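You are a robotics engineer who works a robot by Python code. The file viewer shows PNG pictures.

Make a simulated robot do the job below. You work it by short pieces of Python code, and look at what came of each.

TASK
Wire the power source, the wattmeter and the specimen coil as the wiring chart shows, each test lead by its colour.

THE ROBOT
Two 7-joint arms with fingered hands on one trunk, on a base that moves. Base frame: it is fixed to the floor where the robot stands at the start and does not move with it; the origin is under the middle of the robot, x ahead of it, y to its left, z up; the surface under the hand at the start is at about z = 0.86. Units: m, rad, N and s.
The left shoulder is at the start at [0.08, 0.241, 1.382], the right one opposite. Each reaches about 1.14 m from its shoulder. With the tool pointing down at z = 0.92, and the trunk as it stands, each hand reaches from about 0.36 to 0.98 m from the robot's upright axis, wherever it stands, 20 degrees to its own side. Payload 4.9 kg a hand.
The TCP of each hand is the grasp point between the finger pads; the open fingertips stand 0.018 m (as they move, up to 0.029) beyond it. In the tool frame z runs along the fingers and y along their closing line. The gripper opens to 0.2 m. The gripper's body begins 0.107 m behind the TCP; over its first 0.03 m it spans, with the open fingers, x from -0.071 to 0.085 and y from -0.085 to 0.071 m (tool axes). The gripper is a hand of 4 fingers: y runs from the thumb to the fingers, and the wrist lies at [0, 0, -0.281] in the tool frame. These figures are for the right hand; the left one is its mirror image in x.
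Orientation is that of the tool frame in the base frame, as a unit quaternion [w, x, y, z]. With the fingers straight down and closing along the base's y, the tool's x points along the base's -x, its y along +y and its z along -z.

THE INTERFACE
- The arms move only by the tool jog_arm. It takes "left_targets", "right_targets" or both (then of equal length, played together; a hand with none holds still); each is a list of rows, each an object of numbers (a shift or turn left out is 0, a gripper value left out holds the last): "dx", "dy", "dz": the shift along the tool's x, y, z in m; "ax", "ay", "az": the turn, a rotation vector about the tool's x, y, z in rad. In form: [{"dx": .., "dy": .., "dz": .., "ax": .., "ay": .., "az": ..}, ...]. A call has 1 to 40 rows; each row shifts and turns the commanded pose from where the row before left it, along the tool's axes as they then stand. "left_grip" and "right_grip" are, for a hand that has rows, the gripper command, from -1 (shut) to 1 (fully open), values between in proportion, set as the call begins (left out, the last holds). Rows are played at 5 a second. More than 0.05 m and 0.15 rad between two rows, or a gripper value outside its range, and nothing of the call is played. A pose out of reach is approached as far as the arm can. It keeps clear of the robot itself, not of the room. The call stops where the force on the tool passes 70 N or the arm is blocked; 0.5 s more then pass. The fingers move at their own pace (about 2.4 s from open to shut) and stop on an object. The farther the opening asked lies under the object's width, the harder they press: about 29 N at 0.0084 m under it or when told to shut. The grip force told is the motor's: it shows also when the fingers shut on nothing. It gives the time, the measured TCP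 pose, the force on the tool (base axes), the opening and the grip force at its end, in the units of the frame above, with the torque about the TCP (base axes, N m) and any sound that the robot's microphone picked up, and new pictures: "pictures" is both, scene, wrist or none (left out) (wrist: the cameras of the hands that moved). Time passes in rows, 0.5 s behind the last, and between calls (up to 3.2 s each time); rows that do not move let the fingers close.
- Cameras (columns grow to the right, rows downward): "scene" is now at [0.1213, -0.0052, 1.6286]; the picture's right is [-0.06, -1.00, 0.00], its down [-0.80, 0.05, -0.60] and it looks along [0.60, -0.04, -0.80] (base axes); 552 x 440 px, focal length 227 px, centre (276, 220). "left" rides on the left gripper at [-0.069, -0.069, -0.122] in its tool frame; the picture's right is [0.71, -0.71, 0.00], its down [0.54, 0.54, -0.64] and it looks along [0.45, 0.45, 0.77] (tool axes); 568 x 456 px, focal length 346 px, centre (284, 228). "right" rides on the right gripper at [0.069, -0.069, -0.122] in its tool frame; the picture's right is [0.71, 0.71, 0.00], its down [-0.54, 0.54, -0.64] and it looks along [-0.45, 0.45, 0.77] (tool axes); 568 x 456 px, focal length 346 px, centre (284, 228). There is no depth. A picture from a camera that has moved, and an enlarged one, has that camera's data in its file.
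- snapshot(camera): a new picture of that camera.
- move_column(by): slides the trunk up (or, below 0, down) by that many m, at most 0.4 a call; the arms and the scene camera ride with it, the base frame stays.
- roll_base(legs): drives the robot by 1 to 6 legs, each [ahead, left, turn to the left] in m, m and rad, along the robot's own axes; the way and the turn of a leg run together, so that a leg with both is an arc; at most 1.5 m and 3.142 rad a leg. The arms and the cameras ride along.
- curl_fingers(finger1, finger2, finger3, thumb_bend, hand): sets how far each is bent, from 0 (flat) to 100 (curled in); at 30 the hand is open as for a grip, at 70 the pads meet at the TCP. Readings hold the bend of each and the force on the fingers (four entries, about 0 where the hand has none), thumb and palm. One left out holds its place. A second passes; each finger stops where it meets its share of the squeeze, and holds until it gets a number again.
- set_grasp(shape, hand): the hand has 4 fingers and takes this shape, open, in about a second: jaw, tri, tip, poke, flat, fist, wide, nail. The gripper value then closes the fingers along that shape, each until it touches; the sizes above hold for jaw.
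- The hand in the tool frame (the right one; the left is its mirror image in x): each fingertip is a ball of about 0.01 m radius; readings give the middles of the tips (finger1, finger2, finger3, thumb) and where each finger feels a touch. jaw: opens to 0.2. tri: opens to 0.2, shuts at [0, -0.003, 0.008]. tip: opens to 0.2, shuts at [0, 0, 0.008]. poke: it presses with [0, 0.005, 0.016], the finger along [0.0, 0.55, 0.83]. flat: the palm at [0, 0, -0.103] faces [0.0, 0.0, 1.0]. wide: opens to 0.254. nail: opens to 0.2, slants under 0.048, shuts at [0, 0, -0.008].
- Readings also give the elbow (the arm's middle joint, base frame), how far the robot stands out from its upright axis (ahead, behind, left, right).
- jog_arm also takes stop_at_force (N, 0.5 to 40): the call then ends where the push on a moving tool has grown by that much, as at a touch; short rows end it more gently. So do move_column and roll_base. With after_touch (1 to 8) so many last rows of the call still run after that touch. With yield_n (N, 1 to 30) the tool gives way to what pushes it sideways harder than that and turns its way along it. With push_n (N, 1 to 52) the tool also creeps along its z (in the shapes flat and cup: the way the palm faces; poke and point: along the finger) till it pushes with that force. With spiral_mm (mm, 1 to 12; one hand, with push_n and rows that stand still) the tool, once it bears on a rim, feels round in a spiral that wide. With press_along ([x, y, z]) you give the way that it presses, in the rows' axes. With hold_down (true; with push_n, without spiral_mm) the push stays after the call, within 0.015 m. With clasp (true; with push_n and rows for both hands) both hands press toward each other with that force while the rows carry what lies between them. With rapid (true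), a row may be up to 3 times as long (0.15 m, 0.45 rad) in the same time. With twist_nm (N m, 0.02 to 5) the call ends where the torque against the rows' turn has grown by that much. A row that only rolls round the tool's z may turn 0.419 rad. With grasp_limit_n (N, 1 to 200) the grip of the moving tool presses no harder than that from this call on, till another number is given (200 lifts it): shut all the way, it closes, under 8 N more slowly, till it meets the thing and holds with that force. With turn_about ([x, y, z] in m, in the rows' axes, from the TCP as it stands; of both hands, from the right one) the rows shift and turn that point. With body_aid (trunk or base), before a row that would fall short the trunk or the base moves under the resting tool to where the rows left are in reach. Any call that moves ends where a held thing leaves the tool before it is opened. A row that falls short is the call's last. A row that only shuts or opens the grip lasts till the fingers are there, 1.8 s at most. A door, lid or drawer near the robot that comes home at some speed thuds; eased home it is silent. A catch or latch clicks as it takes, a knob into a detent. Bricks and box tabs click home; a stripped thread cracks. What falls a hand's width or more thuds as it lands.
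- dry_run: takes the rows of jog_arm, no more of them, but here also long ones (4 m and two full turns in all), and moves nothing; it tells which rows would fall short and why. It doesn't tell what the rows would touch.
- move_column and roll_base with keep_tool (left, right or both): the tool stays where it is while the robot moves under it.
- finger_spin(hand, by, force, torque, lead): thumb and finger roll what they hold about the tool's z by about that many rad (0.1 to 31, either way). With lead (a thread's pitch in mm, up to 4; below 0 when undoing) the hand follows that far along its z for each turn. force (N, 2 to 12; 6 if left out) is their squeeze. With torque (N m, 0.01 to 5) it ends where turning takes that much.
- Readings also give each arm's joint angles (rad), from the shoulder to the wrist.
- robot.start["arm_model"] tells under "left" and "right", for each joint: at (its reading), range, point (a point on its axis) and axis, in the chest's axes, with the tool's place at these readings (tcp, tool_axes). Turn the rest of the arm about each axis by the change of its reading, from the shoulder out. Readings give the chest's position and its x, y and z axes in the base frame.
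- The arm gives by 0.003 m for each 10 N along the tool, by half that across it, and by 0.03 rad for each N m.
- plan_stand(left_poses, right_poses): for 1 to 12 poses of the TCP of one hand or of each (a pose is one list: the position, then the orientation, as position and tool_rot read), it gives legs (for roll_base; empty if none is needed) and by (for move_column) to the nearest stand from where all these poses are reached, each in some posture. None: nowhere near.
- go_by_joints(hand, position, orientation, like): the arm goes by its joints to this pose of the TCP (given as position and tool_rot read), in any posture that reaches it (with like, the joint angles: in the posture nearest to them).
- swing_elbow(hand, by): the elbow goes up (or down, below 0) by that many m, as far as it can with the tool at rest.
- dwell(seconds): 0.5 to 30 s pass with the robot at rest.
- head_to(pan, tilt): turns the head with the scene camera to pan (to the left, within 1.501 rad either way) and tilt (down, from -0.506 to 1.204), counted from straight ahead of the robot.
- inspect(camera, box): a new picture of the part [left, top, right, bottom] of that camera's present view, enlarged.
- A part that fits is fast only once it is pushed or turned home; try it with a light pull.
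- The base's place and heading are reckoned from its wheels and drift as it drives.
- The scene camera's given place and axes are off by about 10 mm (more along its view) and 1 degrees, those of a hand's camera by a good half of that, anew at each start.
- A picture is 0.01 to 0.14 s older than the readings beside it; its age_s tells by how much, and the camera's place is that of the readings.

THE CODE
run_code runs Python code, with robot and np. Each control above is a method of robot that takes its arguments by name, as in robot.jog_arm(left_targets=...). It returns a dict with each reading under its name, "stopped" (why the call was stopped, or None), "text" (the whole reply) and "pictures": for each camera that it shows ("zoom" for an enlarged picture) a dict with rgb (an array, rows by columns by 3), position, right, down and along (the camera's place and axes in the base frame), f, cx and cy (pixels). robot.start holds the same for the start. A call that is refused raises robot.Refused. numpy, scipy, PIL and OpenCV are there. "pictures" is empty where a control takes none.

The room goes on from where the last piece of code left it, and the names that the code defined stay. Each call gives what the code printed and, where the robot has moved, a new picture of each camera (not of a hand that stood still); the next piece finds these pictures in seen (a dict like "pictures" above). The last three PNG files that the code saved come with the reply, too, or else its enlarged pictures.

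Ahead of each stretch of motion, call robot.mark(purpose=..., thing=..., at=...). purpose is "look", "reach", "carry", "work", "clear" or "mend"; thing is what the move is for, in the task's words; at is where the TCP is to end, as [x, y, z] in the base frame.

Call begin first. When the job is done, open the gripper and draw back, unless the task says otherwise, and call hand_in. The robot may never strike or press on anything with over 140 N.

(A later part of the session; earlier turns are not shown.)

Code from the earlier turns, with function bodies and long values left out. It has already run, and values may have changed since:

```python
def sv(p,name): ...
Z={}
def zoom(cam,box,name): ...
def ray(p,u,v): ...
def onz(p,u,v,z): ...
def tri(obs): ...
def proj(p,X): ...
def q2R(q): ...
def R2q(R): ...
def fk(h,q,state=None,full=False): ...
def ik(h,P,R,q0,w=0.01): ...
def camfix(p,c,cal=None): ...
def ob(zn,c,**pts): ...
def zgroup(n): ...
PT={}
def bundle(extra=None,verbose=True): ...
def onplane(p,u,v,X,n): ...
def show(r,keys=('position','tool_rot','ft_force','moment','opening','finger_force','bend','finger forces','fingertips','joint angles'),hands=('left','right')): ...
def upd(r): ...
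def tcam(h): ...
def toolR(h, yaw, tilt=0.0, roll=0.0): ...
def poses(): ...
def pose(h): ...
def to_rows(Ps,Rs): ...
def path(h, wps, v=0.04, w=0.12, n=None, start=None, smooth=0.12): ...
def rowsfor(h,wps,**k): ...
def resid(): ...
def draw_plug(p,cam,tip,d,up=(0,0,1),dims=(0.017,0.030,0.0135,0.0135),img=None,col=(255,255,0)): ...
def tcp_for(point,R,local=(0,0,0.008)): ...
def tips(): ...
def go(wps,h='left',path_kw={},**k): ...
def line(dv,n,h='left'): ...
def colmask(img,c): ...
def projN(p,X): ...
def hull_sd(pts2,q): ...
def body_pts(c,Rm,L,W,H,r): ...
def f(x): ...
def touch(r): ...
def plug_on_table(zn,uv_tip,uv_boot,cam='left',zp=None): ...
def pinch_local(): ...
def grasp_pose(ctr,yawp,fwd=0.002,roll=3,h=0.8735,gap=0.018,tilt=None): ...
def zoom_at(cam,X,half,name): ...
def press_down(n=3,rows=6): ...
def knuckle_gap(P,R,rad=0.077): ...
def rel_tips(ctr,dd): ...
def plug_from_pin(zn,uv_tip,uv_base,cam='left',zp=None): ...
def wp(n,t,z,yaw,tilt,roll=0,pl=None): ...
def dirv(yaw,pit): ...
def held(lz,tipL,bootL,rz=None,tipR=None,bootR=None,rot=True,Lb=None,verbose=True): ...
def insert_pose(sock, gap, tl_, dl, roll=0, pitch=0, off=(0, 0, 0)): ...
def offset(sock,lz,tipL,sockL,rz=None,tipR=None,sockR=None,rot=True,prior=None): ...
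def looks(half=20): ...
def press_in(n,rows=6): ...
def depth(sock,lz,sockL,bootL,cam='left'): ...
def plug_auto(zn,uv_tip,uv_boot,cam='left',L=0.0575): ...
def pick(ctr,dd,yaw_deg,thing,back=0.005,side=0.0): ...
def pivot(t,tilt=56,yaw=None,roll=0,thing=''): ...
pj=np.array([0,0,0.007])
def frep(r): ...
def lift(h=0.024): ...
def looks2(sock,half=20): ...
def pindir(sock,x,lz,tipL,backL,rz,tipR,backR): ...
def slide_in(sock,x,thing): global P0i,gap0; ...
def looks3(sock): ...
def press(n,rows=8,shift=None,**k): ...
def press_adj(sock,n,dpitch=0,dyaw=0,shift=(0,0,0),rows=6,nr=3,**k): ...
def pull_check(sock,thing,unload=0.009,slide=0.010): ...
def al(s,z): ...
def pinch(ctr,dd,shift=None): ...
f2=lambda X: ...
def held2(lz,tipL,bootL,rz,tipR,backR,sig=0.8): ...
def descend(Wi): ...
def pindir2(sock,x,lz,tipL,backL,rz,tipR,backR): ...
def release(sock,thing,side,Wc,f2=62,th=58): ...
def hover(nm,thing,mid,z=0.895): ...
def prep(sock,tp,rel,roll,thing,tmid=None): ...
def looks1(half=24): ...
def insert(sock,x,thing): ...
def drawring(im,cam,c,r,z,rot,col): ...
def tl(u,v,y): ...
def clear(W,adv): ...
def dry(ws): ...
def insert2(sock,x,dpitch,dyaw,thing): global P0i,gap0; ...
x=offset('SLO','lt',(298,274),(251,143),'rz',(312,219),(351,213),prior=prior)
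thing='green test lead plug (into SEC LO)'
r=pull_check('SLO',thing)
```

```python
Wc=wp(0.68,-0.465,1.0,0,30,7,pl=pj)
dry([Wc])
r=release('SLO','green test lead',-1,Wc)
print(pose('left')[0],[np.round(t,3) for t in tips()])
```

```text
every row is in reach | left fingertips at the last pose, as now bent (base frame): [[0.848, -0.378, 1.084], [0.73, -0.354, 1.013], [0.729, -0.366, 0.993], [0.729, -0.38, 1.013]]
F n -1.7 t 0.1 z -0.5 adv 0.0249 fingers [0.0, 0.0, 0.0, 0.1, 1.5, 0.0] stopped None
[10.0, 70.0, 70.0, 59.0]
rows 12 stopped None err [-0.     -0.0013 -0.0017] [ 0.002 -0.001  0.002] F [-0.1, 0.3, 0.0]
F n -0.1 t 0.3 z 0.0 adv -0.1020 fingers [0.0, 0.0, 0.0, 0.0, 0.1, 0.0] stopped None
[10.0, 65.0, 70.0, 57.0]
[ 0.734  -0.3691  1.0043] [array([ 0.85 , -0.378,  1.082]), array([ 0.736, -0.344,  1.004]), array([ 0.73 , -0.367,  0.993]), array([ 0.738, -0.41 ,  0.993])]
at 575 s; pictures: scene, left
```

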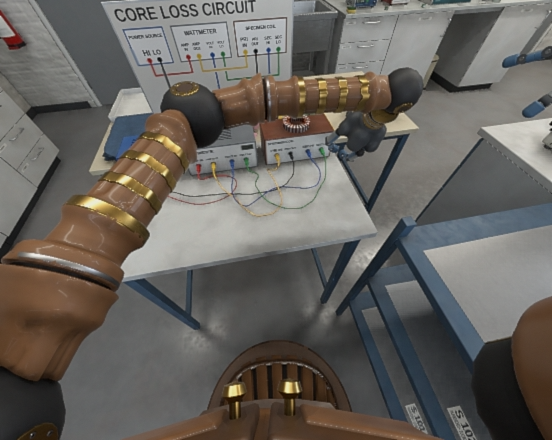

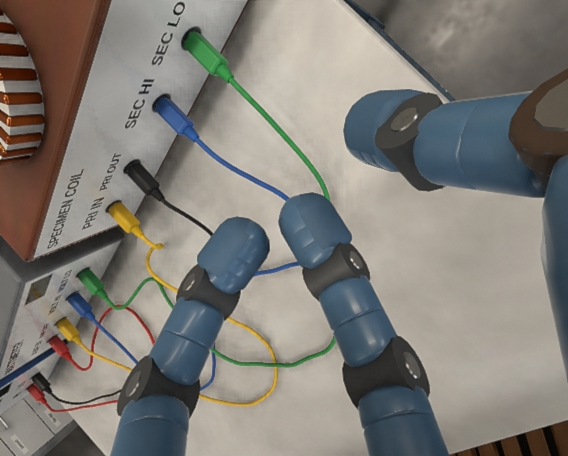

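```python
zoom('left',[90,10,280,162],'a')
zoom('left',[80,140,210,244],'b')
zoom('left',[0,250,200,410],'c')
```

```text
at 575 s; pictures: a.png, b.png, c.png
```

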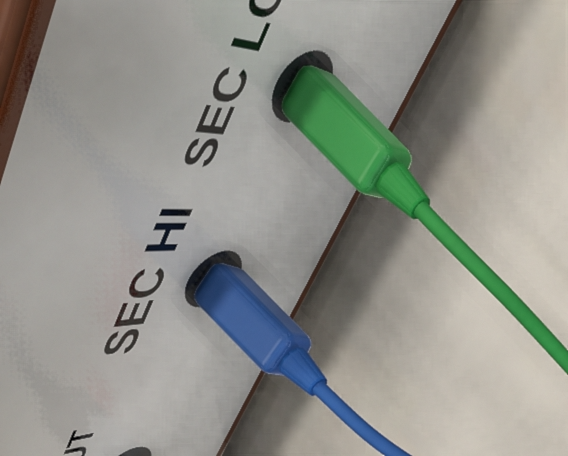

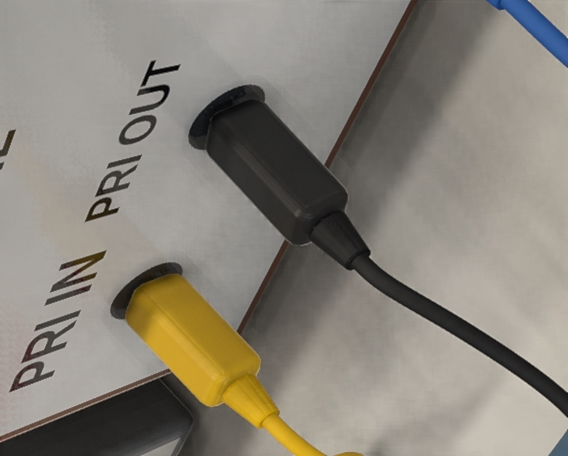

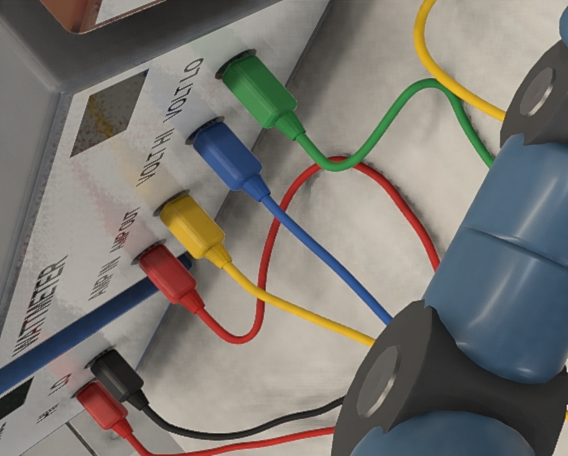

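```python
zoom('scene',[185,125,340,249],'a')
zoom('scene',[105,0,295,120],'b')
zoom_at('right',(PT['VLO']+PT['PIN'])/2,110,'c')
```

```text
at 575 s; pictures: a.png, b.png, c.png
```

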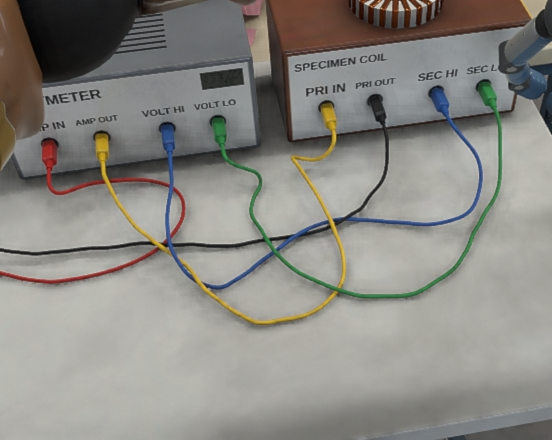

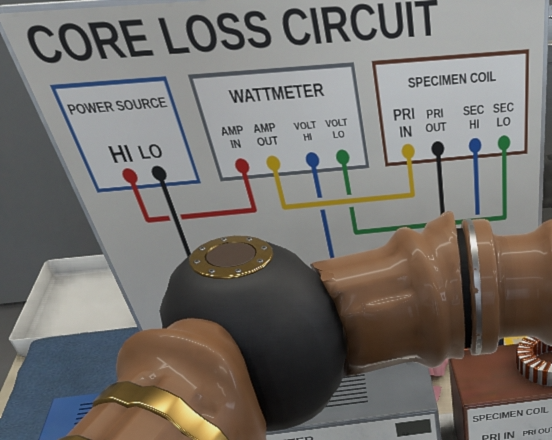

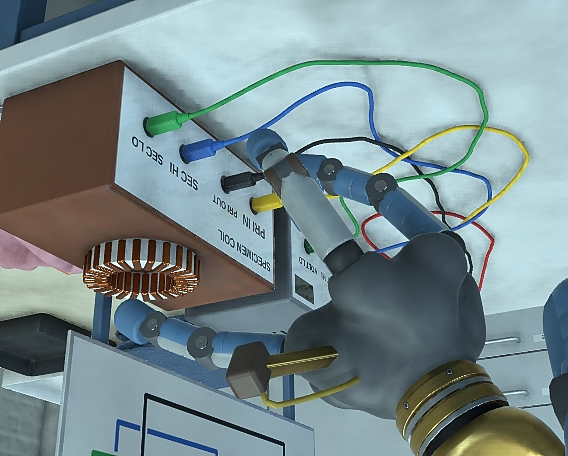

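```python
W1=wp(0.63,-0.41,1.08,2,22,4,pl=pj)
W2=wp(0.57,-0.22,1.16,6,10,0,pl=pj)
dry([W1,W2])
robot.mark(purpose='clear',thing='the wired instruments',at=list(map(float,W2[0])))
r=go([W1,W2],left_grip=1,grasp_limit_n=200)
print(r['left_opening'],r['left_finger forces'],pose('left')[0])
```

```text
every row is in reach | left fingertips at the last pose, as now bent (base frame): [[0.728, -0.124, 1.201], [0.592, -0.113, 1.164], [0.586, -0.139, 1.158], [0.6, -0.18, 1.16]]
rows 11 stopped None err [ 0.0004 -0.0003  0.0003] [-0.001 -0.002 -0.004] F [0.2, -0.3, 0.1]
0.1996 [0.1, 0.0, 0.0, 0.0, 0.0, 0.0] [ 0.594  -0.1399  1.1672]
at 578 s; pictures: scene, left
```

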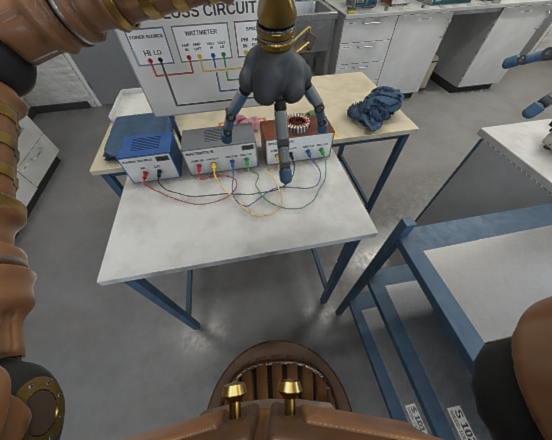

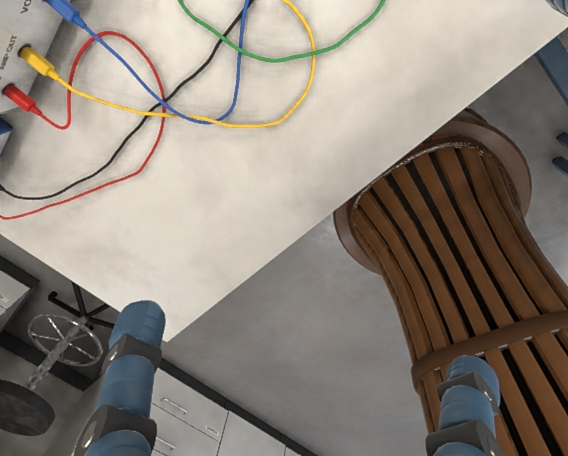

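```python
zoom('scene',[115,135,215,215],'a')
zoom_at('right',(PT['HI']+PT['VLO'])/2,52,'b')
zoom_at('right',(PT['PIN']+PT['SLO'])/2,45,'c')
from PIL import Image
Image.fromarray(Z['a']['rgb']).save('a.png')
for k in 'bc': Image.fromarray(Z[k]['rgb']).rotate(180).save(k+'.png')
```

```text
at 578 s; pictures: a.png, b.png, c.png
```

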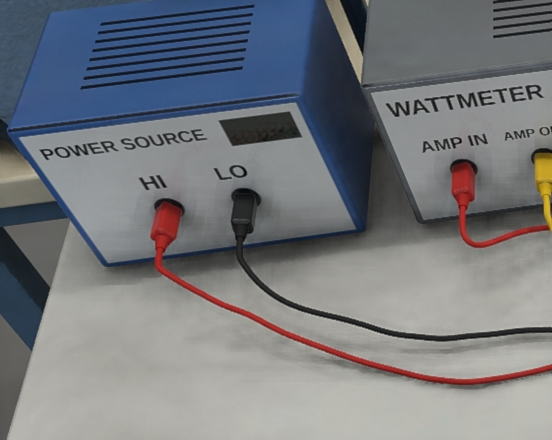

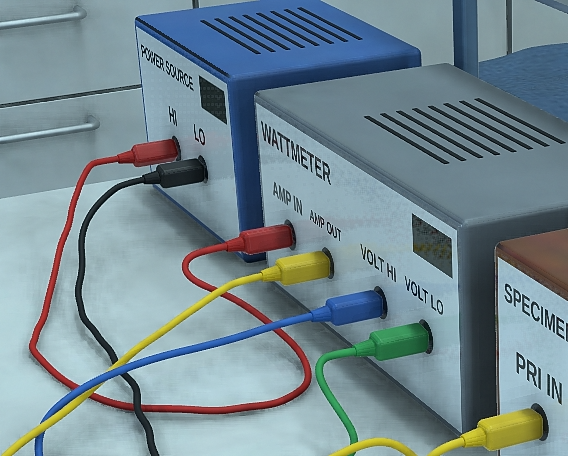

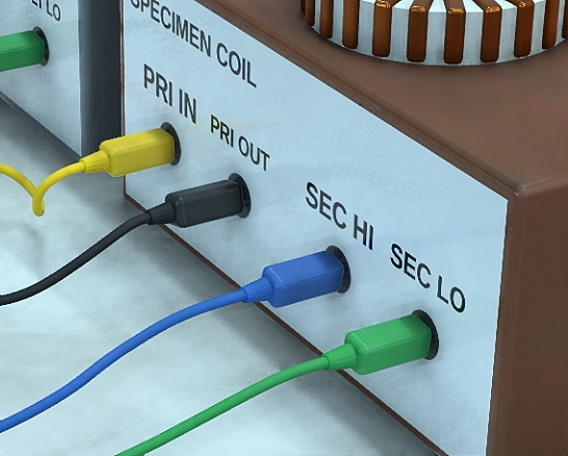

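Request:
hand_in()

```text
Handed in.
```

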